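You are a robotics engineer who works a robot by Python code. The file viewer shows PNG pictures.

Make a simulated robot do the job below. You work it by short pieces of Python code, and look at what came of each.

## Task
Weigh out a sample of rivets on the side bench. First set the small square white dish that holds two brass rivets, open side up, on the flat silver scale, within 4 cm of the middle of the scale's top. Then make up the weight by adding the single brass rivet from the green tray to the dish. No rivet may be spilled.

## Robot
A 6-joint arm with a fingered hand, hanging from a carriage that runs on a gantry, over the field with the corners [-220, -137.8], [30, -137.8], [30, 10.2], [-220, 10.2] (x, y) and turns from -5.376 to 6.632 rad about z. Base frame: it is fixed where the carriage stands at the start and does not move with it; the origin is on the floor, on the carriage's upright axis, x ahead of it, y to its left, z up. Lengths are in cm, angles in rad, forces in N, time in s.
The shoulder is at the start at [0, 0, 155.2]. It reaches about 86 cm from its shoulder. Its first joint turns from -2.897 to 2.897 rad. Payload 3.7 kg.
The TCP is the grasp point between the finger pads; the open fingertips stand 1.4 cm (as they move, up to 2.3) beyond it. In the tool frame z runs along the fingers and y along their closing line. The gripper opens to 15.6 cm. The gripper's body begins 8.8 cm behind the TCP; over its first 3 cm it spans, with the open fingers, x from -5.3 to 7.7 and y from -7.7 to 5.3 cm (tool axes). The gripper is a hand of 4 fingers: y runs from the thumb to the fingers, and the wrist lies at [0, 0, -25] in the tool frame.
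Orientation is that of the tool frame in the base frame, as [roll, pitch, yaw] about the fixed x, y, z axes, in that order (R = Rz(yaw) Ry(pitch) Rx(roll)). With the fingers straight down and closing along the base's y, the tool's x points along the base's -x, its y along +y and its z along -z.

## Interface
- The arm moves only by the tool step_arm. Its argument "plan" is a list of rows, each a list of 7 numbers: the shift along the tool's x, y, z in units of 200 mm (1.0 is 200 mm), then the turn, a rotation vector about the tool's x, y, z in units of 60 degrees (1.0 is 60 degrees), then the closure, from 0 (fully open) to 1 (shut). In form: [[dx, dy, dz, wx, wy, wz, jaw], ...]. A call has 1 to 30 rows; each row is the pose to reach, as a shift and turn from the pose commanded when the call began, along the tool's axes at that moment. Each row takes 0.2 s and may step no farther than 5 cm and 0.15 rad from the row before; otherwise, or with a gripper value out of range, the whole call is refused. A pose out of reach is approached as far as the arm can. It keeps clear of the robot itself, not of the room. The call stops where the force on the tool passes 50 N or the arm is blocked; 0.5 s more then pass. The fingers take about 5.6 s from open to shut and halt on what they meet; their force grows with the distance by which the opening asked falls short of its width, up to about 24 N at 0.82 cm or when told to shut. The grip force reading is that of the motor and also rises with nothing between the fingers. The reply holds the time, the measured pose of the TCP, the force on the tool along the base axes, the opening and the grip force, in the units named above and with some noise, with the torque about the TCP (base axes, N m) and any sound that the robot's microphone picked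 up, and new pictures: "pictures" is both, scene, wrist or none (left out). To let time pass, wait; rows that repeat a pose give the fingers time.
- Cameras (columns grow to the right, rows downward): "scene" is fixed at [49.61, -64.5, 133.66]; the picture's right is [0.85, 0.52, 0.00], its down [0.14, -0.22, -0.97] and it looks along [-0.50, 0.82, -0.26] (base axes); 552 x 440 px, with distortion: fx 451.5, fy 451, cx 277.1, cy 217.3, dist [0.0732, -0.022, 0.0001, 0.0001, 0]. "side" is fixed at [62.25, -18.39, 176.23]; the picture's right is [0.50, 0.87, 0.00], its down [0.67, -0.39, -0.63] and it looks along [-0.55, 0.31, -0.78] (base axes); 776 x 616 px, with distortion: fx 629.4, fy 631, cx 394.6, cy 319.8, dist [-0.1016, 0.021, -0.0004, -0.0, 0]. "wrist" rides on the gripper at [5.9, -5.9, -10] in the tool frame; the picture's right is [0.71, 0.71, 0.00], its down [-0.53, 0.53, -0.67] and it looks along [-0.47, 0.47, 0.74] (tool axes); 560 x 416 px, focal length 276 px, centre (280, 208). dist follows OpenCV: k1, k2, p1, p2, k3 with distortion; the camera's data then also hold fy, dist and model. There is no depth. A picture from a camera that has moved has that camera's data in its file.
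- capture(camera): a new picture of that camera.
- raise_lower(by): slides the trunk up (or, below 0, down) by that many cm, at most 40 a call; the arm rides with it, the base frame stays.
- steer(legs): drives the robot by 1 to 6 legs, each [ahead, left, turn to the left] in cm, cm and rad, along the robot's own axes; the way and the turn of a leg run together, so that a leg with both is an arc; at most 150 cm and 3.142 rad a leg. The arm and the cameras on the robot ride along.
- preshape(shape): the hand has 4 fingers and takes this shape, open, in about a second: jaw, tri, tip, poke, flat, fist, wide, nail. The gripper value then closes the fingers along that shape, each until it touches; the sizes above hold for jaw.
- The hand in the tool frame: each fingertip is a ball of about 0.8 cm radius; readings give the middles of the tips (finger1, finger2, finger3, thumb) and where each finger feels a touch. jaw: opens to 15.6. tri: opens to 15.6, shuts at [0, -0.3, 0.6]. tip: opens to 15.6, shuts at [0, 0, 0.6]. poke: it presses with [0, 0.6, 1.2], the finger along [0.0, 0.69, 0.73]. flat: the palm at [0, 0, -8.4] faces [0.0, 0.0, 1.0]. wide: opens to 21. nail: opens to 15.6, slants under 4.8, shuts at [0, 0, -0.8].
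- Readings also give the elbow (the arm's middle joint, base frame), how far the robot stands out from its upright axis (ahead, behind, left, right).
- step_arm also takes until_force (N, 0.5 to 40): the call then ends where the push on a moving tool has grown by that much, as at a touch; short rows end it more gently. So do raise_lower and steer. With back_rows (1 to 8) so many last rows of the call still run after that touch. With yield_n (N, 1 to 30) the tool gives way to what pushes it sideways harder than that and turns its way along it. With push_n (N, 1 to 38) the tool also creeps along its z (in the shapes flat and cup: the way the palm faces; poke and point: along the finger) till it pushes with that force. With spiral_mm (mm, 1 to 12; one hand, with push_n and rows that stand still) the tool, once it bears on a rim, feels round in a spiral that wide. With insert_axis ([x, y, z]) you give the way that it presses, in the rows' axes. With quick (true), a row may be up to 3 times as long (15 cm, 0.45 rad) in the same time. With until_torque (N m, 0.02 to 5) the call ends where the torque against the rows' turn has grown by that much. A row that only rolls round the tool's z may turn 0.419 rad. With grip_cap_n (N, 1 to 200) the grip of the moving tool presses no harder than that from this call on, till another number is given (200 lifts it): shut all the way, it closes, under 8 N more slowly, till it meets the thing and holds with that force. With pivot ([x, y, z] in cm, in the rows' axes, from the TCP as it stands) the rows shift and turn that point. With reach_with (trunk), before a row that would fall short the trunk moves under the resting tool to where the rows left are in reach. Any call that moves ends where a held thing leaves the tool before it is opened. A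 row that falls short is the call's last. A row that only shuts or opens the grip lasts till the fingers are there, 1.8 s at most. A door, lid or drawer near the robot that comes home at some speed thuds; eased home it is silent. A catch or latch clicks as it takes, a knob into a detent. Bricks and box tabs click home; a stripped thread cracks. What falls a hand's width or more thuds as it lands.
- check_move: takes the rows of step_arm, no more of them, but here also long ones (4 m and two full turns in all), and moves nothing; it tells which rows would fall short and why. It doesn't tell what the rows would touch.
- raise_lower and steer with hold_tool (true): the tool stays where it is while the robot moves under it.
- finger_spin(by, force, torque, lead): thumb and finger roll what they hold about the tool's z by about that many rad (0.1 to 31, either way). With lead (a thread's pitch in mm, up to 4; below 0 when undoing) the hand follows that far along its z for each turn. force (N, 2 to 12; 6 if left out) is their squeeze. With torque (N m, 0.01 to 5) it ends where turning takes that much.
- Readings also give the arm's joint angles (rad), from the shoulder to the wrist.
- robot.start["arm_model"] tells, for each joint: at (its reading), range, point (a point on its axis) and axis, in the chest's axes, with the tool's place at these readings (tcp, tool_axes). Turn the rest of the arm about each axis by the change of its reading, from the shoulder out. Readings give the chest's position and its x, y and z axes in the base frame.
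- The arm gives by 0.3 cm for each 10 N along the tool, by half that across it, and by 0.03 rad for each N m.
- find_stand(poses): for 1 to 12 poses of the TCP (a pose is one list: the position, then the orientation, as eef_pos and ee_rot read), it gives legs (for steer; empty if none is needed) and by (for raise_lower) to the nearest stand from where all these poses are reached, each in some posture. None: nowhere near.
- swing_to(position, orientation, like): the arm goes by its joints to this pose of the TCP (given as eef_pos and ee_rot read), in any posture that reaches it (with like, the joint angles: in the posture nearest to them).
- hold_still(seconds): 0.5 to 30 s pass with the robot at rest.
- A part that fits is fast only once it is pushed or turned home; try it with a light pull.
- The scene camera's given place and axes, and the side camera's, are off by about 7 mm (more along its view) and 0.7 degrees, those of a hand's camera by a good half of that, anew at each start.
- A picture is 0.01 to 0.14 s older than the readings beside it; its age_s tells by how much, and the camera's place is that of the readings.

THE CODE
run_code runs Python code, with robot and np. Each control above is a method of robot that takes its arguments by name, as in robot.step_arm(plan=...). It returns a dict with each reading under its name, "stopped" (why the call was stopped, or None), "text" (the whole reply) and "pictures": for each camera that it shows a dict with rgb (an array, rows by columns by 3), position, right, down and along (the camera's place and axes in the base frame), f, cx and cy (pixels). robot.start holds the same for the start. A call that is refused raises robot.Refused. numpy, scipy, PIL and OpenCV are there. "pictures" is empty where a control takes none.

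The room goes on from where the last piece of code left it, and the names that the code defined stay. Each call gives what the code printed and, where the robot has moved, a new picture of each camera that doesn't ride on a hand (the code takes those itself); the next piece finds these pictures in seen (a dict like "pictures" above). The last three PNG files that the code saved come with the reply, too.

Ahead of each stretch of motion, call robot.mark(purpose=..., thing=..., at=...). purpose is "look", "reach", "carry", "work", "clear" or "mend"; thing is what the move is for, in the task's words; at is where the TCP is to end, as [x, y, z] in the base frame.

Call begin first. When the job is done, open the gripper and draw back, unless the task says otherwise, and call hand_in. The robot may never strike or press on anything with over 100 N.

Request:
begin()

```text
The code runs in /workdir/runs/start0.
t: 0.0
eef_pos: [25.87, 43.57, 114.3]
ee_rot: [3.141, 0.0, 3.14]
contact_force: [0.5, 0.6, 1.1]
wrist_torque: [0.01, 0.01, -0.01]
finger_gap: 15.59
grip_force: 0.1
shape: jaw
fingertips: [[8.62, -0.01, 0.56], [0.09, 8.65, 0.54], [-8.53, 0.0, 0.58], [0.05, -8.58, 0.6]]
joint angles: [-1.033, 0.717, 0.0, 1.269, 0.0, -1.986, -0.538]
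elbow: [12.66, 21.36, 132.29]
trunk travel left (down, up): [-61.8, 6.1]
robot x, y, heading: [0.17, -0.01, -0.003]
stands out: [35.4, 9.4, 53.0, 9.4]
chest position: [-0.03, 0.01, 155.2]
chest axes: [[1.0, 0.0, 0.0], [0.0, 1.0, 0.0], [0.0, 0.0, 1.0]]
at 0 s; pictures: scene, side
```

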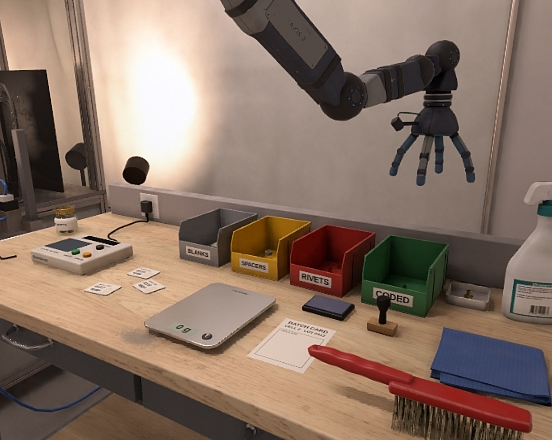

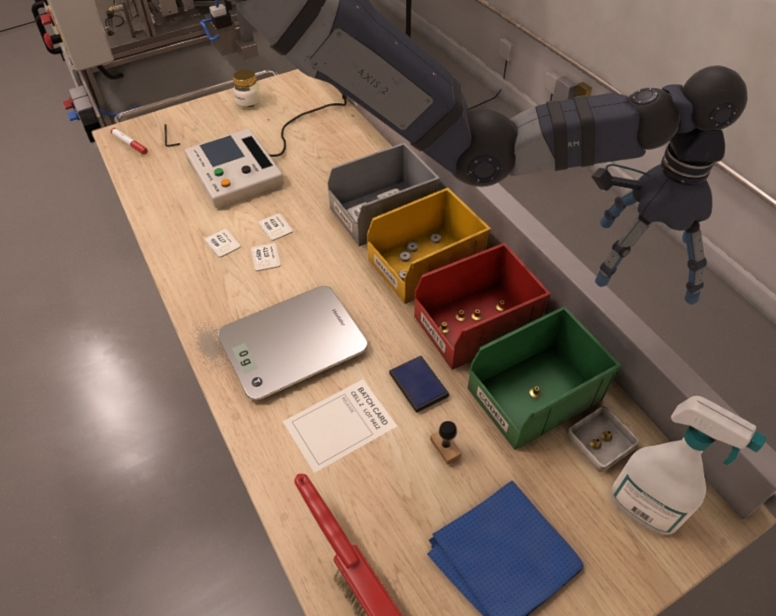

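```python
import cv2, json
from PIL import Image
print(robot.start.keys())
for k,v in robot.start.items():
    if k not in ('pictures','text'): print(k, v)
for c,p in robot.start['pictures'].items():
    print(c,{k:v for k,v in p.items() if k!='rgb'})
w=robot.capture(camera='wrist')
print(w.keys())
p=w['pictures']['wrist']
print({k:v for k,v in p.items() if k!='rgb'})
Image.fromarray(p['rgb']).resize((1120,832),Image.LANCZOS).save('w.png')
def crop(p,x0,y0,x1,y1,s,name):
    im=Image.fromarray(p['rgb'][y0:y1,x0:x1]).resize(((x1-x0)*s,(y1-y0)*s),Image.BICUBIC); im.save(name)
S0=robot.start['pictures']
crop(S0['side'],450,290,720,540,4,'a.png')
crop(S0['scene'],350,210,552,340,5,'b.png')
```

```text
dict_keys(['stopped', 'text', 't', 'eef_pos', 'ee_rot', 'contact_force', 'wrist_torque', 'finger_gap', 'grip_force', 'shape', 'fingertips', 'joint angles', 'elbow', 'trunk travel left (down, up)', 'robot x, y, heading', 'stands out', 'chest position', 'chest axes', 'pictures', 'arm_model'])
stopped None
t 0.0
eef_pos [25.87, 43.57, 114.3]
ee_rot [3.141, 0.0, 3.14]
contact_force [0.5, 0.6, 1.1]
wrist_torque [0.01, 0.01, -0.01]
finger_gap 15.59
grip_force 0.1
shape jaw
fingertips [[8.62, -0.01, 0.56], [0.09, 8.65, 0.54], [-8.53, 0.0, 0.58], [0.05, -8.58, 0.6]]
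joint angles [-1.033, 0.717, 0.0, 1.269, 0.0, -1.986, -0.538]
elbow [12.66, 21.36, 132.29]
trunk travel left (down, up) [-61.8, 6.1]
robot x, y, heading [0.17, -0.01, -0.003]
stands out [35.4, 9.4, 53.0, 9.4]
chest position [-0.03, 0.01, 155.2]
chest axes [[1.0, 0.0, 0.0], [0.0, 1.0, 0.0], [0.0, 0.0, 1.0]]
arm_model {'at': [-1.03323, 0.71646, 0.0, 1.26903, 0.0, -1.98549, -0.53756], 'range': [[-2.86234, 2.86234], [-1.15192, 2.16421], [0.0, 0.0], [0.03491, 2.56563], [-1.46608, 1.46608], [-2.00713, 2.00713], [-3.00197, 3.00197]], 'point': [[0.0, 0.0, 9.84], [0.0, 0.0, 0.0], [3.42, 5.74, -7.68], [12.77, 21.42, -23.29], [22.51, 37.76, -18.75], [25.94, 43.51, -15.8], [25.94, 43.51, -22.8]], 'axis': [[0.0, 0.0, -1.0], [0.8589, -0.5121, 0.0], [0.0, 0.0, 0.0], [0.8589, -0.5121, 0.0], [0.2063, 0.3461, -0.9152], [0.859, -0.512, 0.0], [0.0, 0.0, -1.0]], 'slides': [False, False, False, False, False, False, False], 'tcp': [25.94, 43.51, -40.83], 'tool_axes': [[-1.0, -0.0001, 0.0], [-0.0001, 1.0, 0.0], [0.0, 0.0, -1.0]]}
scene {'position': array([ 49.61, -64.5 , 133.66]), 'right': array([0.8537, 0.5208, 0.    ]), 'down': array([ 0.1355, -0.2221, -0.9656]), 'along': array([-0.5028,  0.8243, -0.2602]), 'f': 451.5, 'cx': 277.1, 'cy': 217.3, 'fy': 451.0, 'dist': array([ 0.0732, -0.022 ,  0.0001,  0.0001,  0.    ]), 'model': 'radial', 'age_s': 0.048}
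wrist {'position': array([ 20.03,  37.62, 124.28]), 'right': array([-7.078e-01,  7.065e-01,  5.000e-04]), 'down': array([0.5261, 0.5266, 0.6678]), 'along': array([ 0.4716,  0.4729, -0.7443]), 'f': 276.1, 'cx': 280.0, 'cy': 208.0, 'age_s': 0.043}
side {'position': array([ 62.25, -18.39, 176.23]), 'right': array([0.4979, 0.8672, 0.    ]), 'down': array([ 0.6737, -0.3868, -0.6297]), 'along': array([-0.5461,  0.3135, -0.7769]), 'f': 629.4, 'cx': 394.6, 'cy': 319.8, 'fy': 631.0, 'dist': array([-0.1016,  0.021 , -0.0004, -0.    ,  0.    ]), 'model': 'radial', 'age_s': 0.035}
dict_keys(['stopped', 'text', 'taken', 'pictures'])
{'position': array([ 20.03,  37.62, 124.28]), 'right': array([-7.078e-01,  7.065e-01,  5.000e-04]), 'down': array([0.5261, 0.5266, 0.6678]), 'along': array([ 0.4716,  0.4729, -0.7443]), 'f': 276.1, 'cx': 280.0, 'cy': 208.0, 'age_s': 0.043}
at 0 s; pictures: w.png, a.png, b.png
```

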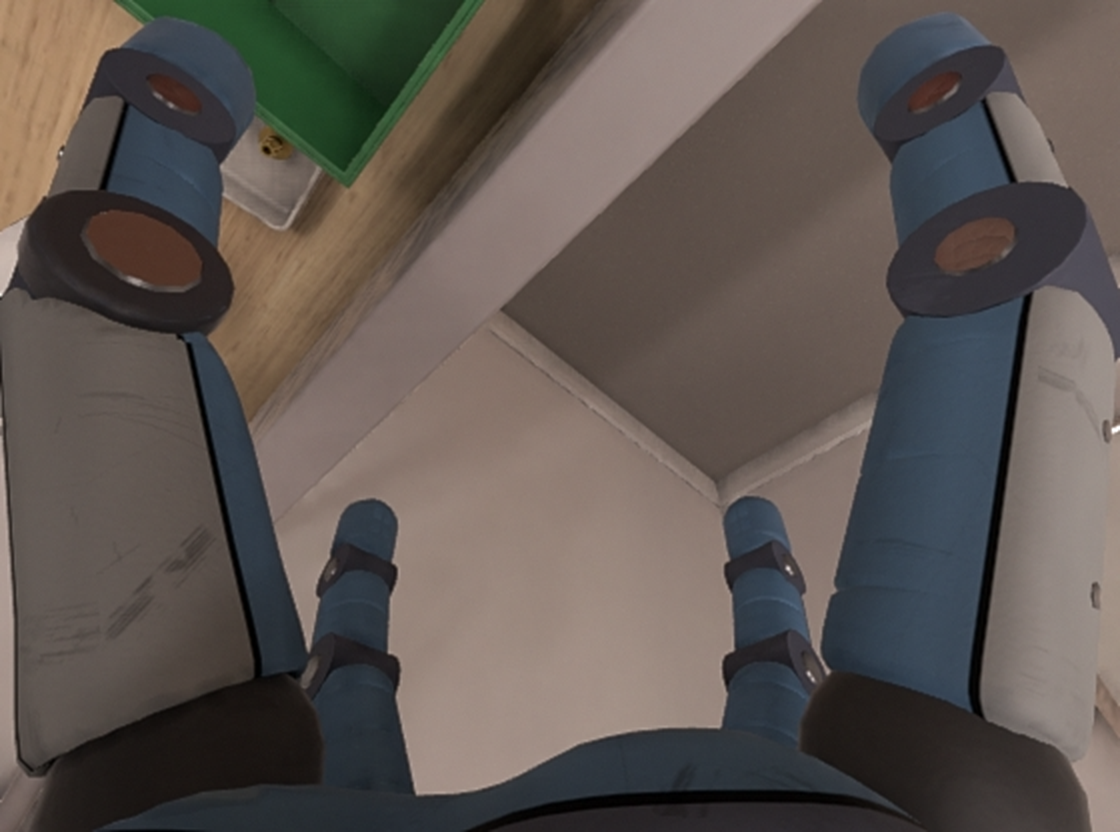

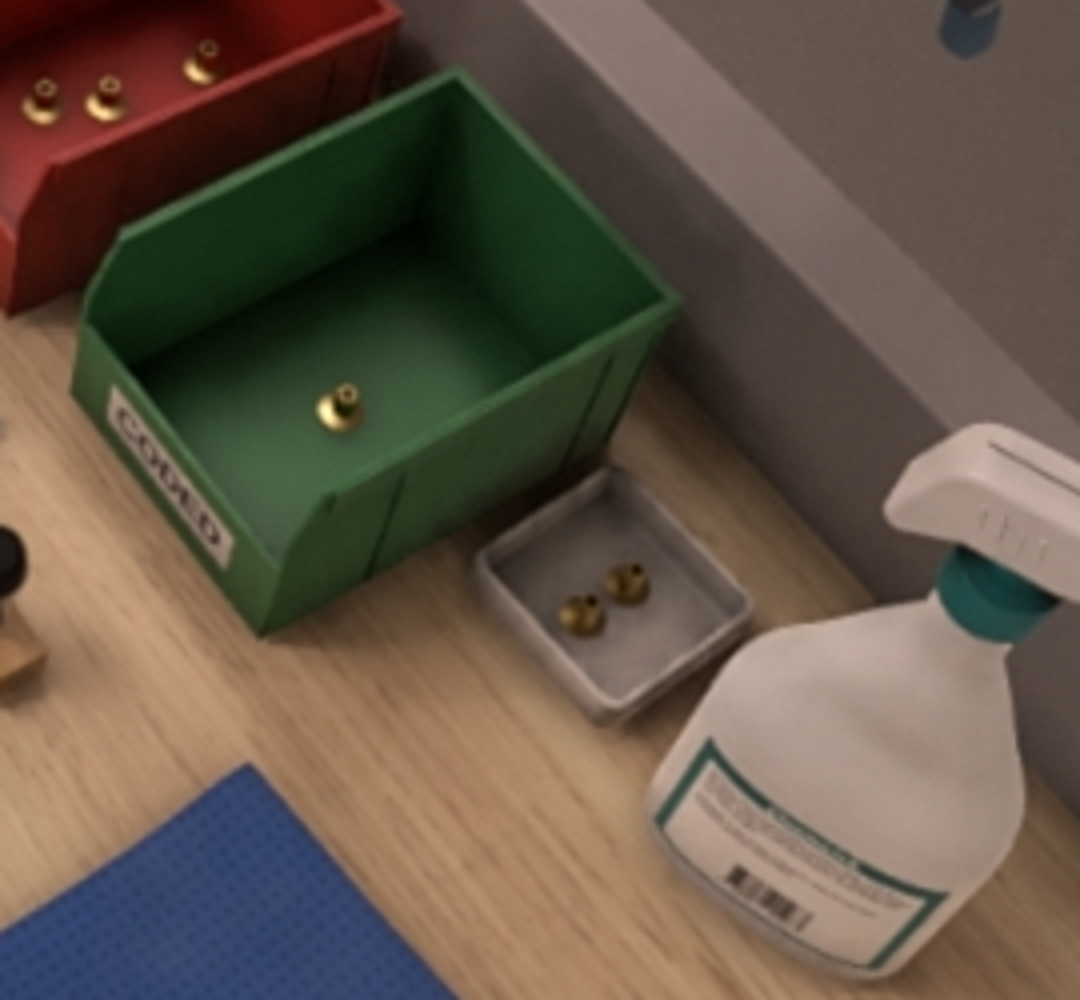

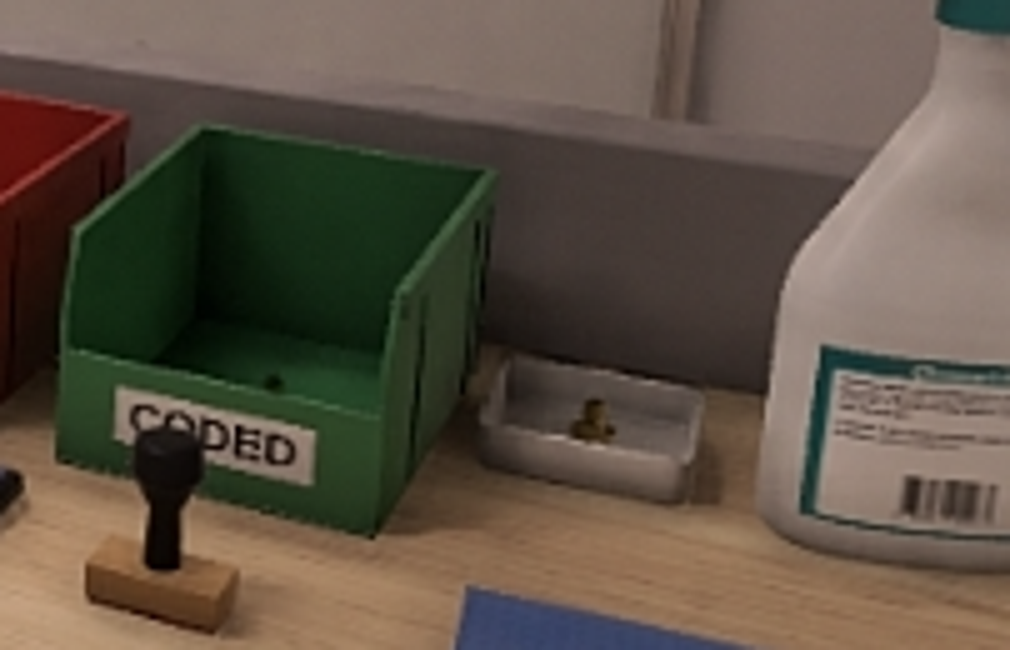

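```python
from scipy.spatial.transform import Rotation as Rot
from scipy.optimize import least_squares
from PIL import ImageDraw
def K(p): return np.array([[p['f'],0,p['cx']],[0,p.get('fy',p['f']),p['cy']],[0,0,1.]])
def Rc(p):
    M=np.array([p['right'],p['down'],p['along']],float); U,_,V=np.linalg.svd(M); return U@V
def D(p): return np.array(p.get('dist',np.zeros(5)),float)
def ray(p,uv):
    n=cv2.undistortPoints(np.array([[uv]],float),K(p),D(p))[0,0]
    d=Rc(p).T@np.array([n[0],n[1],1]); return np.array(p['position'],float),d/np.linalg.norm(d)
def proj(p,X):
    X=np.atleast_2d(np.array(X,float)); Xc=(X-p['position'])@Rc(p).T
    return cv2.projectPoints(Xc,np.zeros(3),np.zeros(3),K(p),D(p))[0][:,0]
def onz(p,uv,z):
    o,d=ray(p,uv); return o+d*(z-o[2])/d[2]
def tri(*obs):
    A=np.zeros((3,3));b=np.zeros(3);rs=[ray(p,uv) for p,uv in obs]
    for o,d in rs:
        M=np.eye(3)-np.outer(d,d);A+=M;b+=M@o
    X=np.linalg.solve(A,b)
    return X.round(2),[round(float(np.linalg.norm(np.cross(X-o,d))),2) for o,d in rs]
def avg(cam,n=6):
    ps=[robot.capture(camera=cam)['pictures'][cam] for _ in range(n)]
    p=dict(ps[-1]); p['rgb']=np.mean([q['rgb'].astype(float) for q in ps],0).round().astype(np.uint8)
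    for k in ('position','right','down','along'): p[k]=np.mean([q[k] for q in ps],0)
    return p
def gcrop(p,x0,y0,x1,y1,s,name,step=10,gamma=1.0,pts=None):
    a=p['rgb'][y0:y1,x0:x1]
    a=(255*(a/255.)**gamma).astype(np.uint8)
    im=Image.fromarray(a).resize((a.shape[1]*s,a.shape[0]*s),Image.BICUBIC); d=ImageDraw.Draw(im)
    for x in range((x0//step+1)*step,x1,step):
        X=(x-x0+.5)*s; d.line([X,0,X,8],fill='yellow'); d.text((X-8,10),str(x),fill='yellow')
    for y in range((y0//step+1)*step,y1,step):
        Y=(y-y0+.5)*s; d.line([0,Y,8,Y],fill='yellow'); d.text((10,Y-5),str(y),fill='yellow')
    if pts is not None:
        for u,v in pts:
            X=(u-x0+.5)*s;Y=(v-y0+.5)*s; d.line([X-5,Y,X+5,Y],fill='cyan'); d.line([X,Y-5,X,Y+5],fill='cyan')
    im.save(name)
SI=avg('side');SC=avg('scene');W0=avg('wrist')
gcrop(SI,460,300,660,490,6,'a.png',gamma=.8)
gcrop(SC,355,225,515,330,7,'b.png',gamma=.8)
gcrop(W0,60,0,260,140,6,'c.png',gamma=.8)
```

```text
at 0 s; pictures: a.png, b.png, c.png
```

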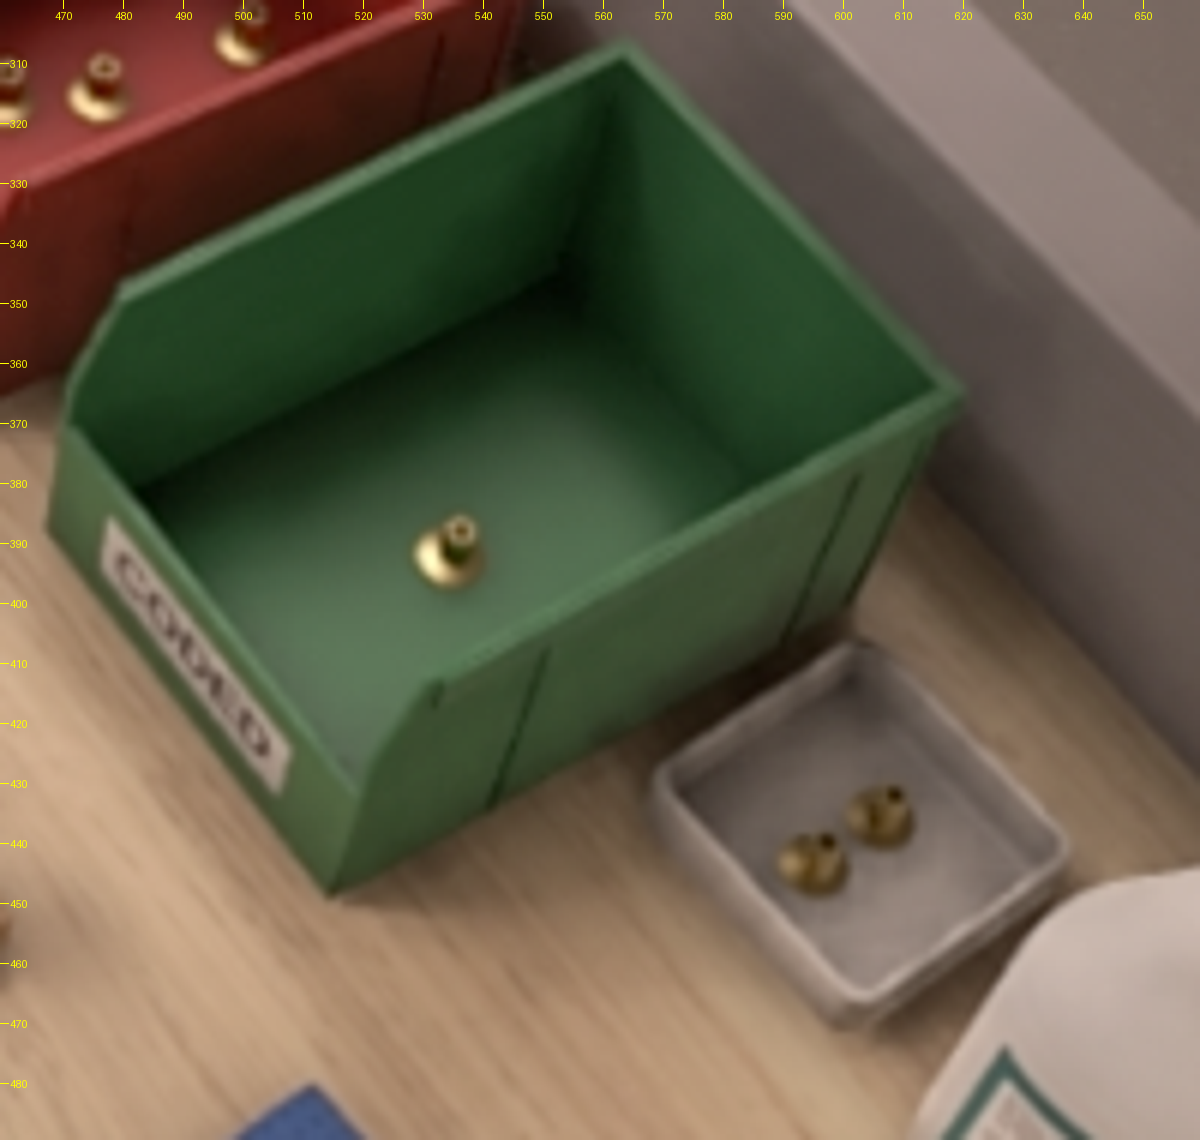

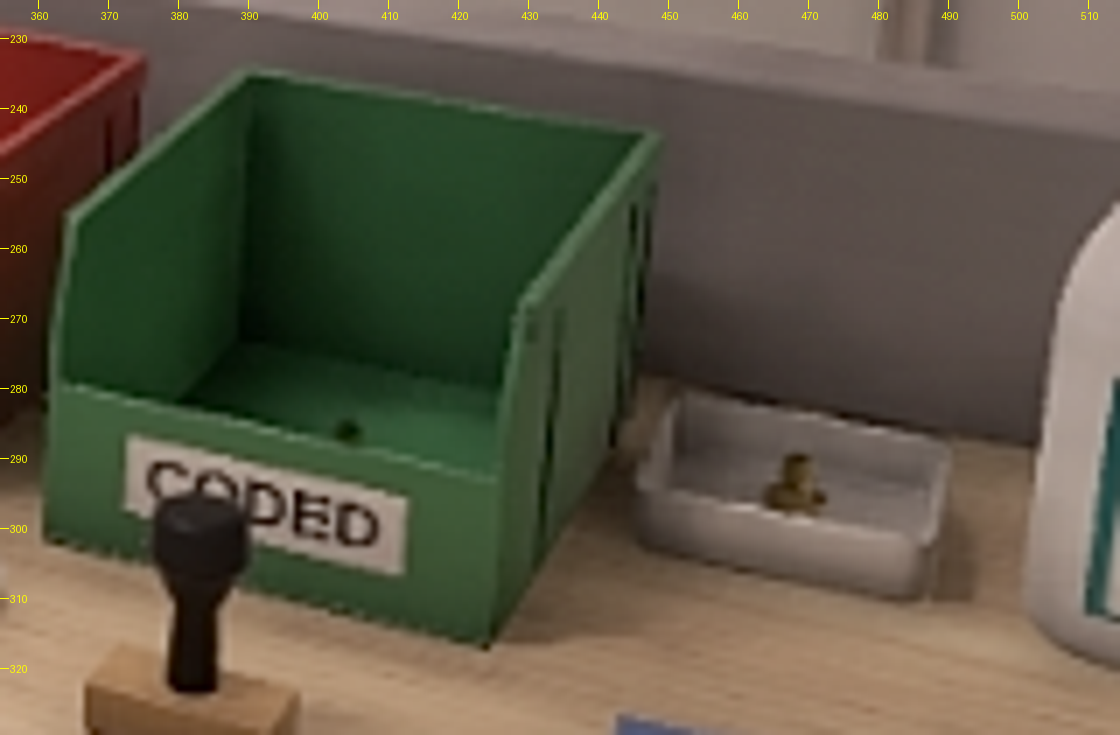

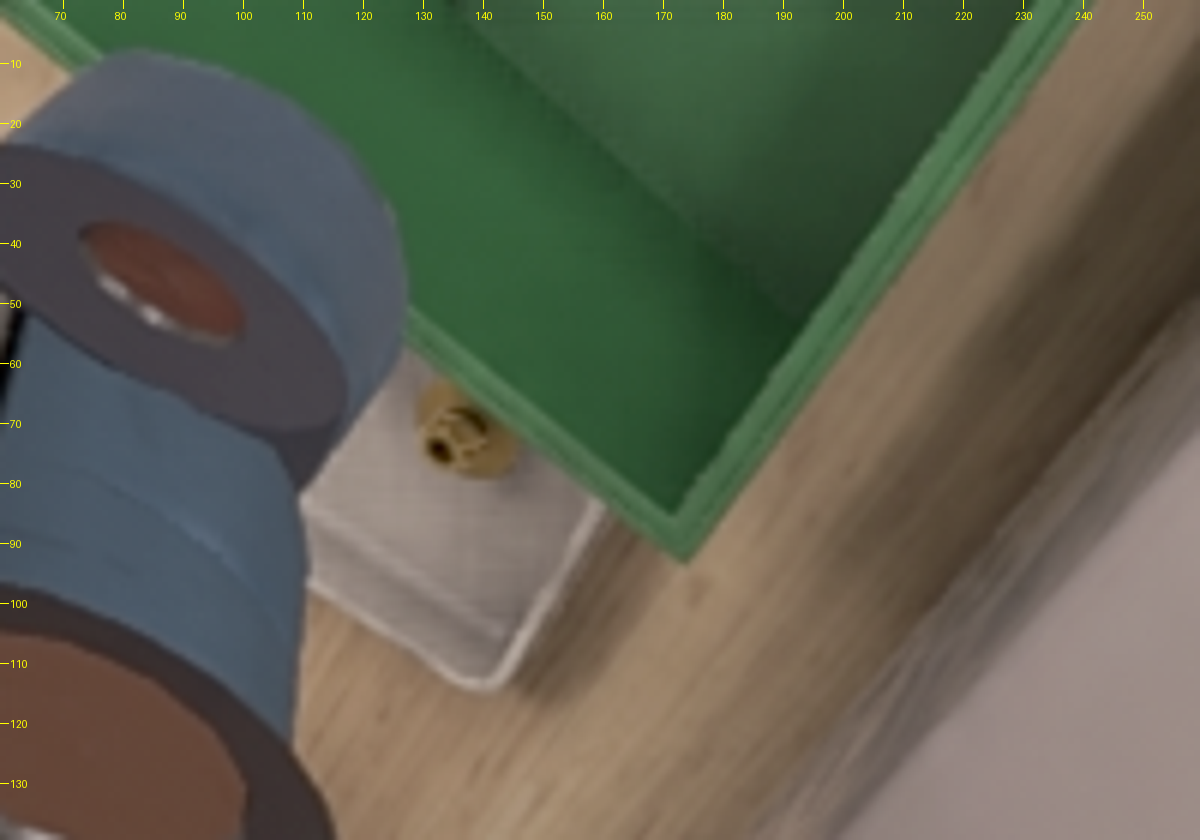

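```python
def cp(x0,y0,s): return lambda X,Y:(x0+X/s-.5,y0+Y/s-.5)
a=cp(460,300,6);b=cp(355,225,7);c=cp(60,0,6)
L={
'bin_BR':[(SI,a(966,395)),(SC,b(662,133)),(W0,c(686,566))],
'bin_BL':[(SI,a(626,38)),(SC,b(243,68))],
'bin_FRb':[(SI,a(331,897)),(SC,b(489,647))],
'bin_FLb':[(SI,a(46,528)),(SC,b(42,540))],
'bin_FLt':[(SI,a(121,288)),(SC,b(70,212))],
'bin_FRt':[(SI,a(432,678)),(SC,b(526,303))],
'riv_top':[(SI,a(460,530)),(SC,b(348,425))],
'd_BR':[(SI,a(1066,848)),(SC,b(945,441)),(W0,c(484,687))],
'd_BL':[(SI,a(863,645)),(SC,b(680,395))],
'd_FL':[(SI,a(657,780)),(SC,b(643,483))],
'd_FR':[(SI,a(864,1002)),(SC,b(925,535))],
'd_riv2':[(SI,a(895,795)),(SC,b(797,457)),(W0,c(440,450))],
}
for k,v in L.items(): print(k,*tri(*v), tri(*v[:2])[0] if len(v)>2 else '')
gcrop(SI,195,270,415,480,5,'a.png',gamma=.9)
gcrop(SC,130,270,350,385,5,'b.png',gamma=.9)
im1=Image.fromarray(SI['rgb']);
R0=Rot.from_euler('xyz',robot.start['ee_rot']).as_matrix()
tips=np.array(robot.start['eef_pos'])+np.array(robot.start['fingertips'])@R0.T
gcrop(SI,580,170,720,320,5,'c1.png',pts=proj(SI,tips))
gcrop(SC,370,90,510,240,5,'c2.png',pts=proj(SC,tips))
def hcat(names,out):
    ims=[Image.open(n) for n in names]; W=sum(i.width for i in ims);H=max(i.height for i in ims)
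    o=Image.new('RGB',(W,H));x=0
    for i in ims:o.paste(i,(x,0));x+=i.width
    import os
    for n in names: os.remove(n)
    o.save(out)
hcat(['c1.png','c2.png'],'c.png')
```

```text
bin_BR [ 32.49  37.12 101.08] [0.95, 0.81, 0.46] [ 33.03  35.92 102.  ]
bin_BL [ 19.84  36.01 101.88] [0.77, 0.77] 
bin_FRb [32.68 18.92 91.85] [0.58, 0.58] 
bin_FLb [19.85 18.88 91.7 ] [0.69, 0.69] 
bin_FLt [ 19.83  19.99 101.69] [0.73, 0.73] 
bin_FRt [ 32.69  19.93 101.64] [0.6, 0.6] 
riv_top [26.36 27.31 93.8 ] [0.69, 0.69] 
d_BR [41.38 35.47 93.34] [0.82, 0.74, 0.53] [41.81 34.28 94.44]
d_BL [34.63 33.85 94.34] [0.67, 0.67] 
d_FL [34.96 26.83 94.22] [0.64, 0.64] 
d_FR [42.27 27.25 94.32] [0.62, 0.62] 
d_riv2 [37.88 32.86 93.04] [0.83, 0.7, 0.41] [38.27 31.9  93.93]
at 0 s; pictures: a.png, b.png, c.png
```

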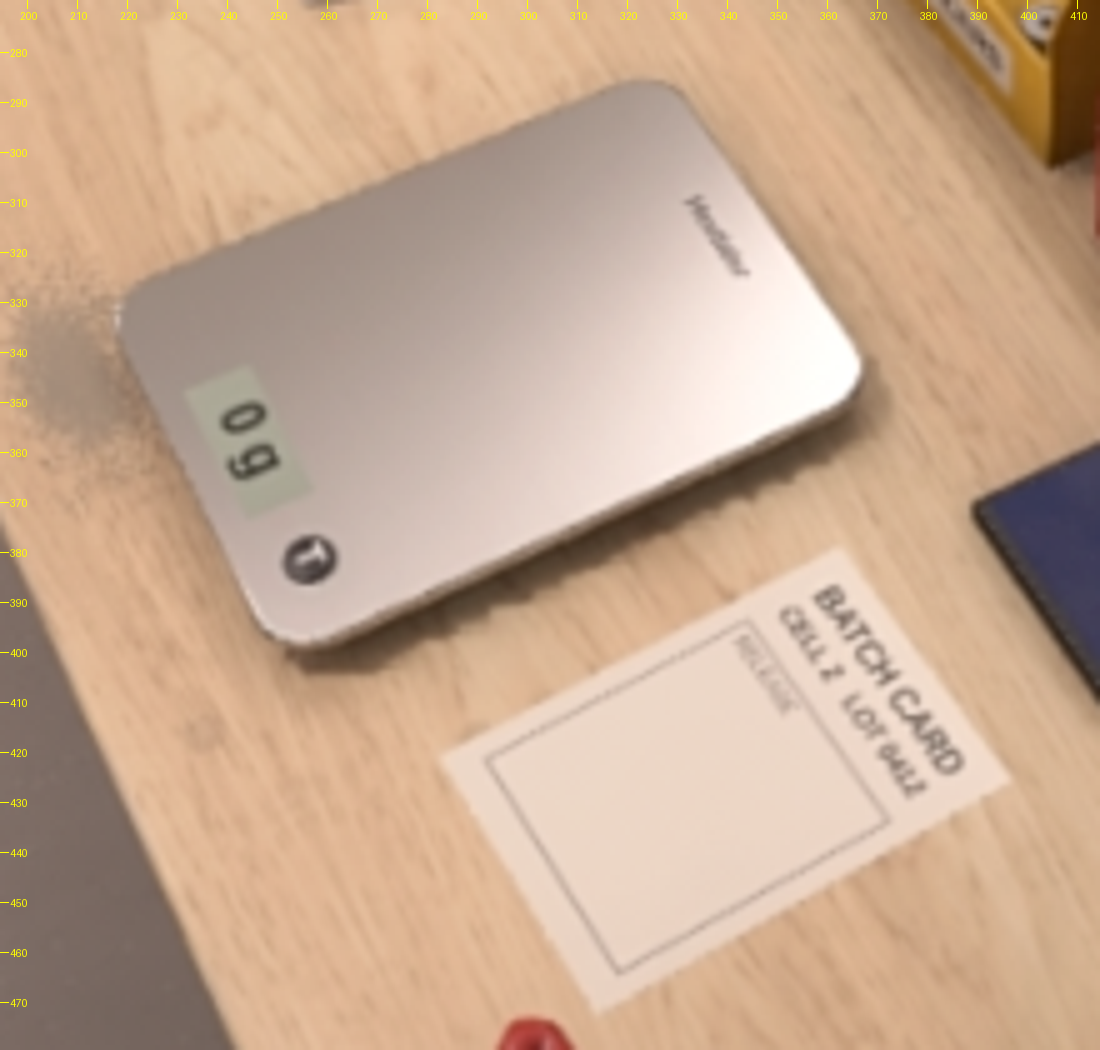

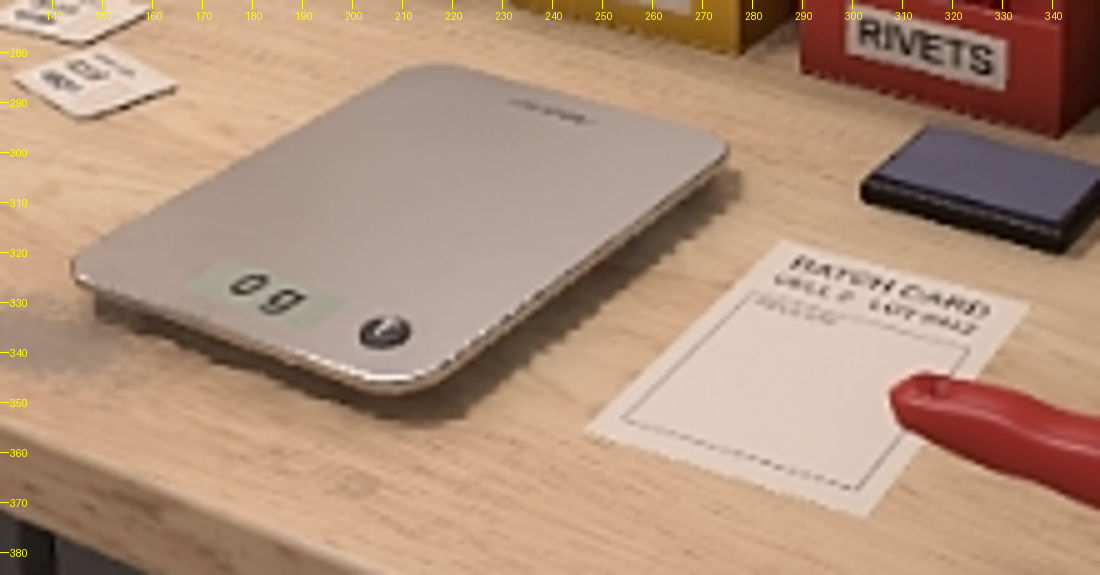

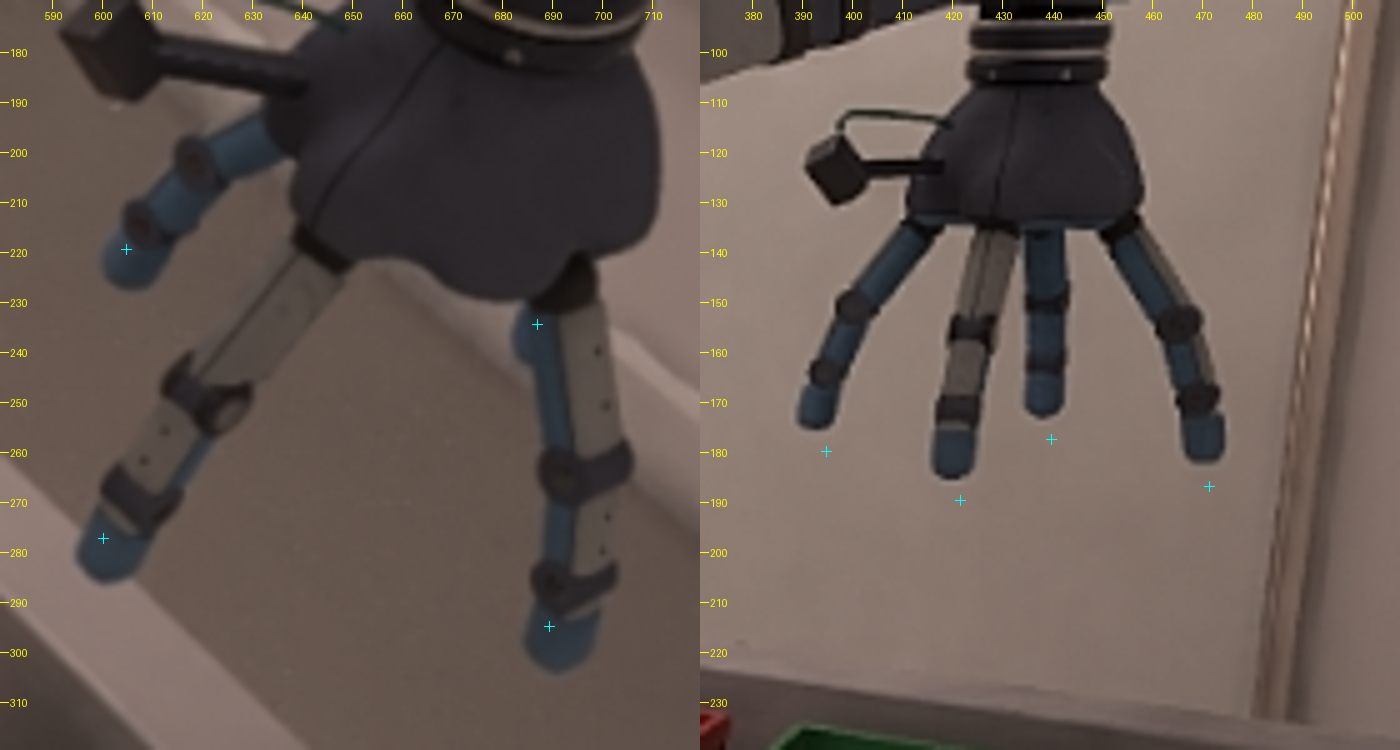

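```python
a2=cp(195,270,5);b2=cp(130,270,5);a3=cp(580,170,5);b3=cp(370,90,5)
L.update({
'card1':[(SI,a2(841,546)),(SC,b2(781,240))],
'card2':[(SI,a2(1012,779)),(SC,b2(1032,304))],
'card3':[(SI,a2(599,1015)),(SC,b2(865,517))],
'card4':[(SI,a2(438,759)),(SC,b2(584,431))],
'tare':[(SI,a2(310,559)),(SC,b2(385,331))],
'zero':[(SI,a2(243,417)),(SC,b2(250,286))],
'logo':[(SI,a2(717,236)),(SC,b2(553,112))],
})
tipobs=[(tips[0],[(SI,a3(131,262)),(SC,b3(816-700,411))]),
        (tips[1],[(SI,a3(540,338)),(SC,b3(1044-700,400))]),
        (tips[2],[(SI,a3(557,640)),(SC,b3(1203-700,444))]),
        (tips[3],[(SI,a3(107,553)),(SC,b3(953-700,460))])]
def adj(p,x):
    q=dict(p); Rm=Rot.from_rotvec(x[3:6]).as_matrix(); q['position']=p['position']+x[:3]
    for k in('right','down','along'): q[k]=Rm@p[k]
    return q
names=list(L); cams=[SI,SC,W0]
def ci(p): return [i for i,q in enumerate(cams) if q is p][0]
tab=['card1','card2','card3','card4','bin_FRb','bin_FLb']
def res(x):
    cs=[adj(p,x[6*i:6*i+6]) for i,p in enumerate(cams)]; zt=x[18]; P=x[19:].reshape(-1,3); r=[]
    for i,s in enumerate([1,1,.55]):
        r+=list(x[6*i:6*i+3]/(.55*s))+list(x[6*i+3:6*i+6]/(.009*s))
    for n,X in zip(names,P):
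        for p,uv in L[n]: r+=list((proj(cs[ci(p)],X)[0]-uv)/.6)
        if n in tab: r.append((X[2]-zt)/.05)
    for X,ob in tipobs:
        for p,uv in ob: r+=list((proj(cs[ci(p)],X)[0]-uv)/.7)
    return np.array(r)
x0=np.r_[np.zeros(18),91,np.concatenate([tri(*L[n])[0] for n in names])]
s=least_squares(res,x0); print(s.cost,len(s.fun)); print(s.x[:18].reshape(3,6).round(4), s.x[18])
P=dict(zip(names,s.x[19:].reshape(-1,3)))
for n in names: print(n,P[n].round(2))
XSI,XSC,XW=s.x[:6],s.x[6:12],s.x[12:18]
SIa,SCa,W0a=adj(SI,XSI),adj(SC,XSC),adj(W0,XW)
gcrop(SI,590,370,776,550,5,'c1.png',gamma=.8)
gcrop(SC,470,165,552,345,5,'c2.png',gamma=.8)
hcat(['c1.png','c2.png'],'c.png')
```

```text
5.174108735845281 122
[[-9.510e-02 -6.820e-02  3.215e-01 -7.000e-04  2.600e-03 -2.000e-04]
 [-2.530e-02  4.204e-01 -4.529e-01 -1.330e-02 -1.000e-04 -4.400e-03]
 [-2.890e-02  1.903e-01 -1.930e-02  1.600e-03  7.000e-04  4.000e-04]] 89.91921720356716
bin_BR [32.54 37.46 99.91]
bin_BL [19.1  37.52 99.89]
bin_FRb [32.23 19.77 89.93]
bin_FLb [19.22 19.7  89.92]
bin_FLt [ 19.22  20.89 100.06]
bin_FRt [32.26 20.81 99.93]
riv_top [25.8  28.42 91.82]
d_BR [41.48 35.75 92.16]
d_BL [34.18 35.24 92.17]
d_FL [34.55 27.93 92.21]
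d_FR [42.   28.38 92.25]
d_riv2 [37.96 33.08 91.91]
card1 [ 9.13  5.7  89.92]
card2 [19.56  6.23 89.92]
card3 [20.37 -8.49 89.92]
card4 [ 9.96 -9.13 89.92]
tare [ 2.2  -9.99 91.82]
zero [-4.32 -9.79 91.66]
logo [-3.27  7.54 91.76]
at 0 s; pictures: c.png
```

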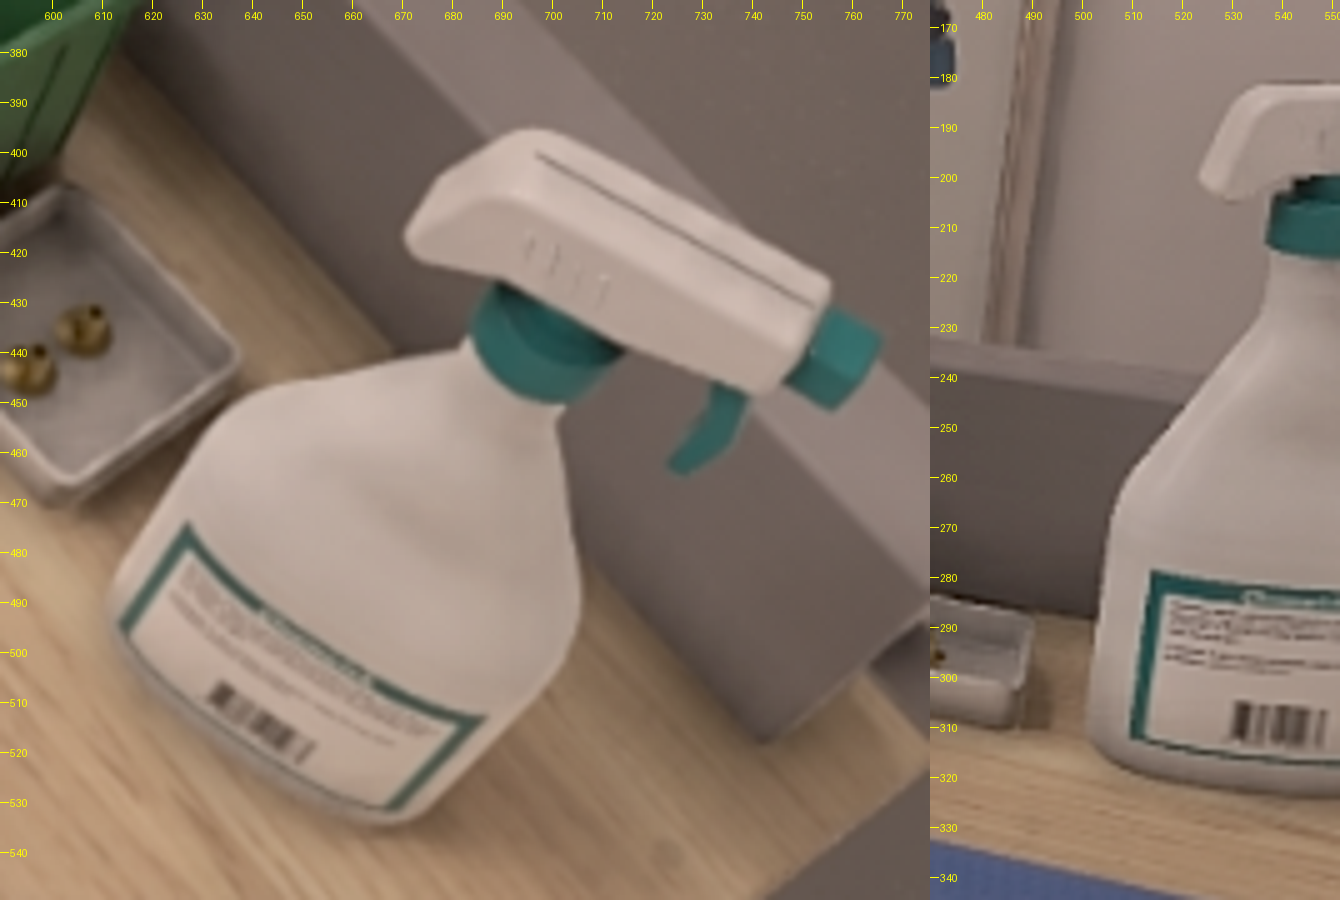

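```python
a4=cp(590,370,5);b4=cp(470,165,5)
print('head tail',tri((SIa,a4(407,240)),(SCa,b4(1202-930,182))))
print('label TL',tri((SIa,a4(186,523)),(SCa,b4(1151-930,571))))
print('label BL',tri((SIa,a4(118,628)),(SCa,b4(1130-930,739))))
print('head top rear',tri((SIa,a4(510,150)),(SCa,b4(1255-930,88))))
for uv in [(110,600),(130,660),(250,770),(380,825),(430,810)]: print('bottle base',onz(SIa,a4(*uv),90.5).round(1))
for uv in [(1088,720),(1118,500),(1265,310),(1200,180)]:
    o,d=ray(SCa,b4(uv[0]-930,uv[1])); print('bottle left', (o+d*(32-o[1])/d[1]).round(1))
print('rail base',onz(SIa,a4(130,60),90).round(1),onz(SIa,a4(395,350),90).round(1),onz(SIa,a4(765,745),90).round(1))
yr=onz(SIa,a4(395,350),90)[1]
for uv in [(365,0),(925,595)]:
    o,d=ray(SIa,a4(*uv)); print('rail top',(o+d*(yr-o[1])/d[1]).round(1))
# scale edges
def line(p,q): return np.cross([*p,1],[*q,1])
E=[line((150,283),(610,88)),line((690,103),(855,345)),line((830,403),(340,630)),line((255,610),(122,345))]
cs=[]
for i in range(4):
    h=np.cross(E[i],E[(i+1)%4]);cs.append(onz(SIa,a2(*(h[:2]/h[2])),91.78))
print(np.round(cs,1),np.mean(cs,0)); SCALE=np.mean(cs,0)
E=[line((680,752),(835,655)),line((890,655),(1050,818)),line((1050,878),(895,992)),line((835,992),(665,805))]
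cs=[]
for i in range(4):
    h=np.cross(E[i],E[(i+1)%4]);cs.append(onz(SIa,a(*(h[:2]/h[2])),92.2))
print(np.round(cs,2),np.mean(cs,0))
print('riv base',onz(SIa,a(449,557),90.6),onz(SIa,a(413,557),90.6),onz(SIa,a(485,557),90.6))
print('shank',onz(SIa,a(445,530),91.8),onz(SIa,a(476,530),91.8))
print('dish rivs',onz(SIa,a(812,865),90.6),onz(SIa,a(880,818),90.6))
```

```text
head tail (array([ 46.11,  27.94, 113.17]), [0.27, 0.27])
label TL (array([46.05, 26.89, 98.51]), [0.01, 0.01])
label BL (array([46.09, 26.93, 91.59]), [0.03, 0.03])
head top rear (array([ 46.88,  29.15, 116.61]), [0.1, 0.1])
bottle base [45.1 27.9 90.5]
bottle base [46.8 27.2 90.5]
bottle base [51.1 27.9 90.5]
bottle base [54.3 30.  90.5]
bottle base [54.8 31.6 90.5]
bottle left [44.4 32.  89.7]
bottle left [44.4 32.  99.3]
bottle left [ 48.3  32.  107.7]
bottle left [ 45.6  32.  112.4]
rail base [30.8 41.7 90. ] [43.3 41.6 90. ] [58.6 41.8 90. ]
rail top [ 36.8  41.6 101.1]
rail top [ 58.5  41.6 100.4]
[[-11.5   9.5  91.8]
 [  5.1   9.4  91.8]
 [  5.2 -12.3  91.8]
 [-11.2 -12.3  91.8]] [-3.11313075 -1.42485581 91.78      ]
[[34.03 35.59 92.2 ]
 [41.79 36.03 92.2 ]
 [42.3  28.   92.2 ]
 [34.26 27.6  92.2 ]] [38.09372381 31.80216175 92.2       ]
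riv base [25.81902482 28.30600022 90.6       ] [25.3251368 27.4605876 90.6      ] [26.31370099 29.15224128 90.6       ]
shank [25.59204362 28.08438602 91.8       ] [26.0139104  28.80670435 91.8       ]
dish rivs [38.00931944 30.68847208 90.6       ] [37.87940543 33.12562049 90.6       ]
at 0 s; pictures: none, as the robot has not moved
```

```python
YAW=np.pi+np.radians(48)
def wrap(a): return (a+np.pi)%(2*np.pi)-np.pi
o=[np.pi,0,wrap(YAW)]
poses=[[38.3,27.8,91.9,*o],[38.3,27.8,105,*o],[25.8,28.3,92,*o],[25.8,28.3,105,*o],[15,9,105,*o],[-3.1,-5.4,93.7,*o],[-3.1,-5.4,103,*o],[-3.1,-1.4,95,*o]]
print(robot.find_stand(poses=poses))
am=robot.start['arm_model']
def fk(q):
    T=np.eye(4); pts=[]
    for i in range(7):
        ax=np.array(am['axis'][i]);pt=np.array(am['point'][i])
        pts.append((T@np.r_[pt,1])[:3])
        if np.linalg.norm(ax)<.5: continue
        Rm=Rot.from_rotvec(ax/np.linalg.norm(ax)*(q[i]-am['at'][i])).as_matrix();M=np.eye(4);M[:3,:3]=Rm;M[:3,3]=pt-Rm@pt;T=T@M
    return (T@np.r_[am['tcp'],1])[:3],T[:3,:3]@np.array(am['tool_axes']).T,pts
def ik(pos,Rm,stand,q0,zc=155.2):
    Rz=Rot.from_euler('z',stand[2]).as_matrix();c=np.array([stand[0],stand[1],zc])
    p=Rz.T@(np.array(pos)-c);Rt=Rz.T@Rm
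    def f(q):
        a,b,_=fk(q);return np.r_[a-p,30*Rot.from_matrix(b@Rt.T).as_rotvec(),q[2]]
    s=least_squares(f,q0);return s.x,s.cost,Rz@fk(s.x)[2][3]+c
for st in [(20,-10,.25),(18,-8,.25),(22,-8,.25)]:
    print(st);q=np.array(am['at'])
    for p in poses:
        q,cst,el=ik(p[:3],Rot.from_euler('xyz',p[3:]).as_matrix(),st,q);print('  ',p[:3],q.round(2),round(cst,3),el.round(0))
```

```text
{'stopped': None, 'text': 'legs: [[7.5, 0.0, 0.0]]\nby: 0.0', 'legs': [[7.5, 0.0, 0.0]], 'by': 0.0, 'pictures': {}}
(20, -10, 0.25)
   [38.3, 27.8, 91.9] [-0.87  0.4   0.    0.98  0.   -1.38 -1.29] 0.0 [ 27.   5. 125.]
   [38.3, 27.8, 105] [-0.87  0.38  0.    1.52 -0.   -1.89 -1.29] 0.0 [ 27.   4. 125.]
   [25.8, 28.3, 92] [-1.17  0.28  0.    1.18  0.   -1.46 -0.99] 0.0 [ 22.   3. 124.]
   [25.8, 28.3, 105] [-1.17  0.28 -0.    1.67 -0.   -1.95 -0.99] 0.0 [ 22.   3. 124.]
   [15, 9, 105] [-1.58 -0.27  0.    2.3   0.   -2.02 -0.58] 0.0 [ 21. -16. 122.]
   [-3.1, -5.4, 93.7] [-2.69 -0.19  0.    1.8  -0.   -1.61  0.54] 0.0 [ 23. -11. 121.]
   [-3.1, -5.4, 103] [-2.7  -0.17 -0.    2.13 -0.   -1.96  0.54] 0.0 [ 22. -10. 121.]
   [-3.1, -1.4, 95] [-2.54 -0.17 -0.    1.83 -0.   -1.66  0.38] 0.0 [ 22. -11. 121.]
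(18, -8, 0.25)
   [38.3, 27.8, 91.9] [-0.81  0.37  0.    1.03  0.   -1.4  -1.35] 0.0 [ 26.   6. 125.]
   [38.3, 27.8, 105] [-0.8   0.35 -0.    1.56 -0.   -1.91 -1.35] 0.0 [ 25.   5. 125.]
   [25.8, 28.3, 92] [-1.11  0.22  0.    1.26  0.   -1.48 -1.05] 0.0 [ 20.   3. 123.]
   [25.8, 28.3, 105] [-1.11  0.23  0.    1.73 -0.   -1.97 -1.05] 0.0 [ 20.   3. 123.]
   [15, 9, 105] [-1.5  -0.35  0.    2.35  0.   -2.   -0.66] 0.0 [ 19. -16. 122.]
   [-3.1, -5.4, 93.7] [-2.77 -0.26 -0.    1.86 -0.   -1.6   0.61] 0.0 [ 23.  -9. 122.]
   [-3.1, -5.4, 103] [-2.77 -0.24 -0.    2.19 -0.   -1.95  0.61] 0.0 [ 23.  -9. 121.]
   [-3.1, -1.4, 95] [-2.59 -0.24  0.    1.89 -0.   -1.65  0.43] 0.0 [ 22.  -9. 121.]
(22, -8, 0.25)
   [38.3, 27.8, 91.9] [-0.89  0.3  -0.    1.14  0.   -1.44 -1.27] 0.0 [ 28.   4. 124.]
   [38.3, 27.8, 105] [-0.89  0.3  -0.    1.64 -0.   -1.94 -1.26] 0.0 [ 28.   4. 124.]
   [25.8, 28.3, 92] [-1.22  0.2  -0.    1.29  0.   -1.49 -0.94] 0.0 [ 23.   2. 123.]
   [25.8, 28.3, 105] [-1.22  0.22 -0.    1.76 -0.   -1.98 -0.94] 0.0 [ 23.   3. 123.]
   [15, 9, 105] [-1.71 -0.31  0.    2.33  0.   -2.01 -0.45] 0.0 [ 25. -15. 122.]
   [-3.1, -5.4, 93.7] [-2.79 -0.15  0.    1.76 -0.   -1.61  0.63] 0.0 [ 23.  -8. 121.]
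   [-3.1, -5.4, 103] [-2.79 -0.12 -0.    2.09 -0.   -1.96  0.63] 0.0 [ 23.  -8. 121.]
   [-3.1, -1.4, 95] [-2.63 -0.13 -0.    1.79 -0.   -1.66  0.48] 0.0 [ 23.  -8. 121.]
at 0 s; pictures: scene, side
```

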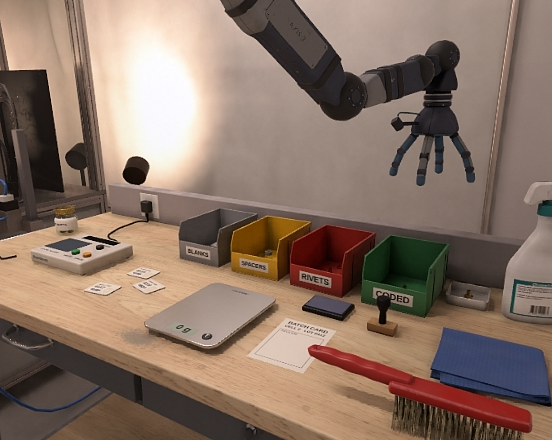

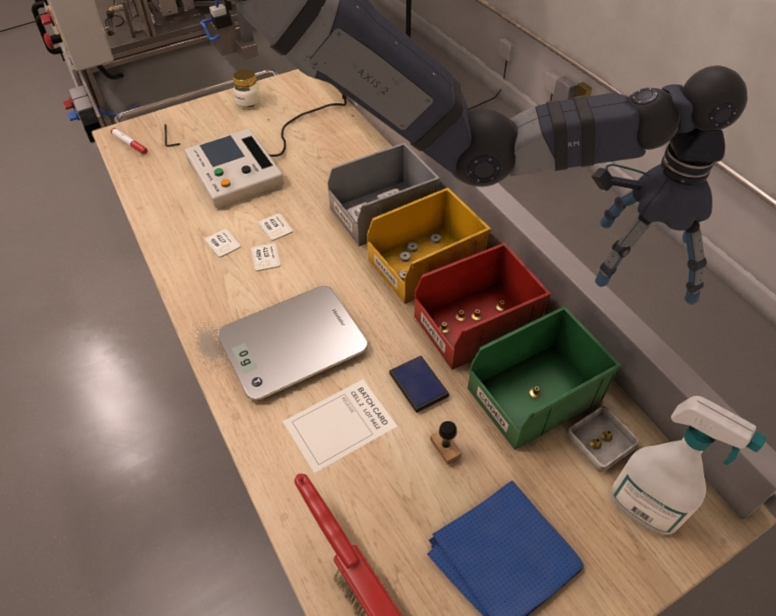

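```python
print('stamp top',tri((SIa,(448,428)),(SCa,(383,297))),'brush',tri((SIa,(301,479)),(SCa,(313,348))))
robot.mark(purpose='reach',thing='small square white dish',at=[34.5,37.5,114.3])
r=robot.steer(legs=[[19,-13,0.25]])
print(r['text'])
```

```text
stamp top (array([26.85, 10.47, 96.67]), [0.08, 0.08]) brush (array([ 23.59, -11.28,  96.77]), [0.07, 0.07])
t: 1.6
eef_pos: [35.18, 38.02, 114.26]
ee_rot: [-3.141, 0.0, -2.892]
contact_force: [-0.2, 0.1, -0.9]
wrist_torque: [0.03, 0.01, 0.0]
finger_gap: 15.59
grip_force: 0.1
shape: jaw
fingertips: [[8.62, -0.01, 0.56], [0.09, 8.65, 0.54], [-8.53, 0.0, 0.58], [0.05, -8.58, 0.6]]
joint angles: [-1.033, 0.716, 0.0, 1.269, 0.0, -1.986, -0.538]
elbow: [27.88, 13.48, 131.92]
trunk travel left (down, up): [-61.8, 6.1]
robot x, y, heading: [20.63, -10.43, 0.252]
stands out: [35.5, 9.4, 52.9, 9.4]
chest position: [20.7, -10.46, 155.14]
chest axes: [[0.969, 0.2471, 0.0006], [-0.2471, 0.969, -0.0004], [-0.0007, 0.0002, 1.0]]
at 2 s; pictures: scene, side
```

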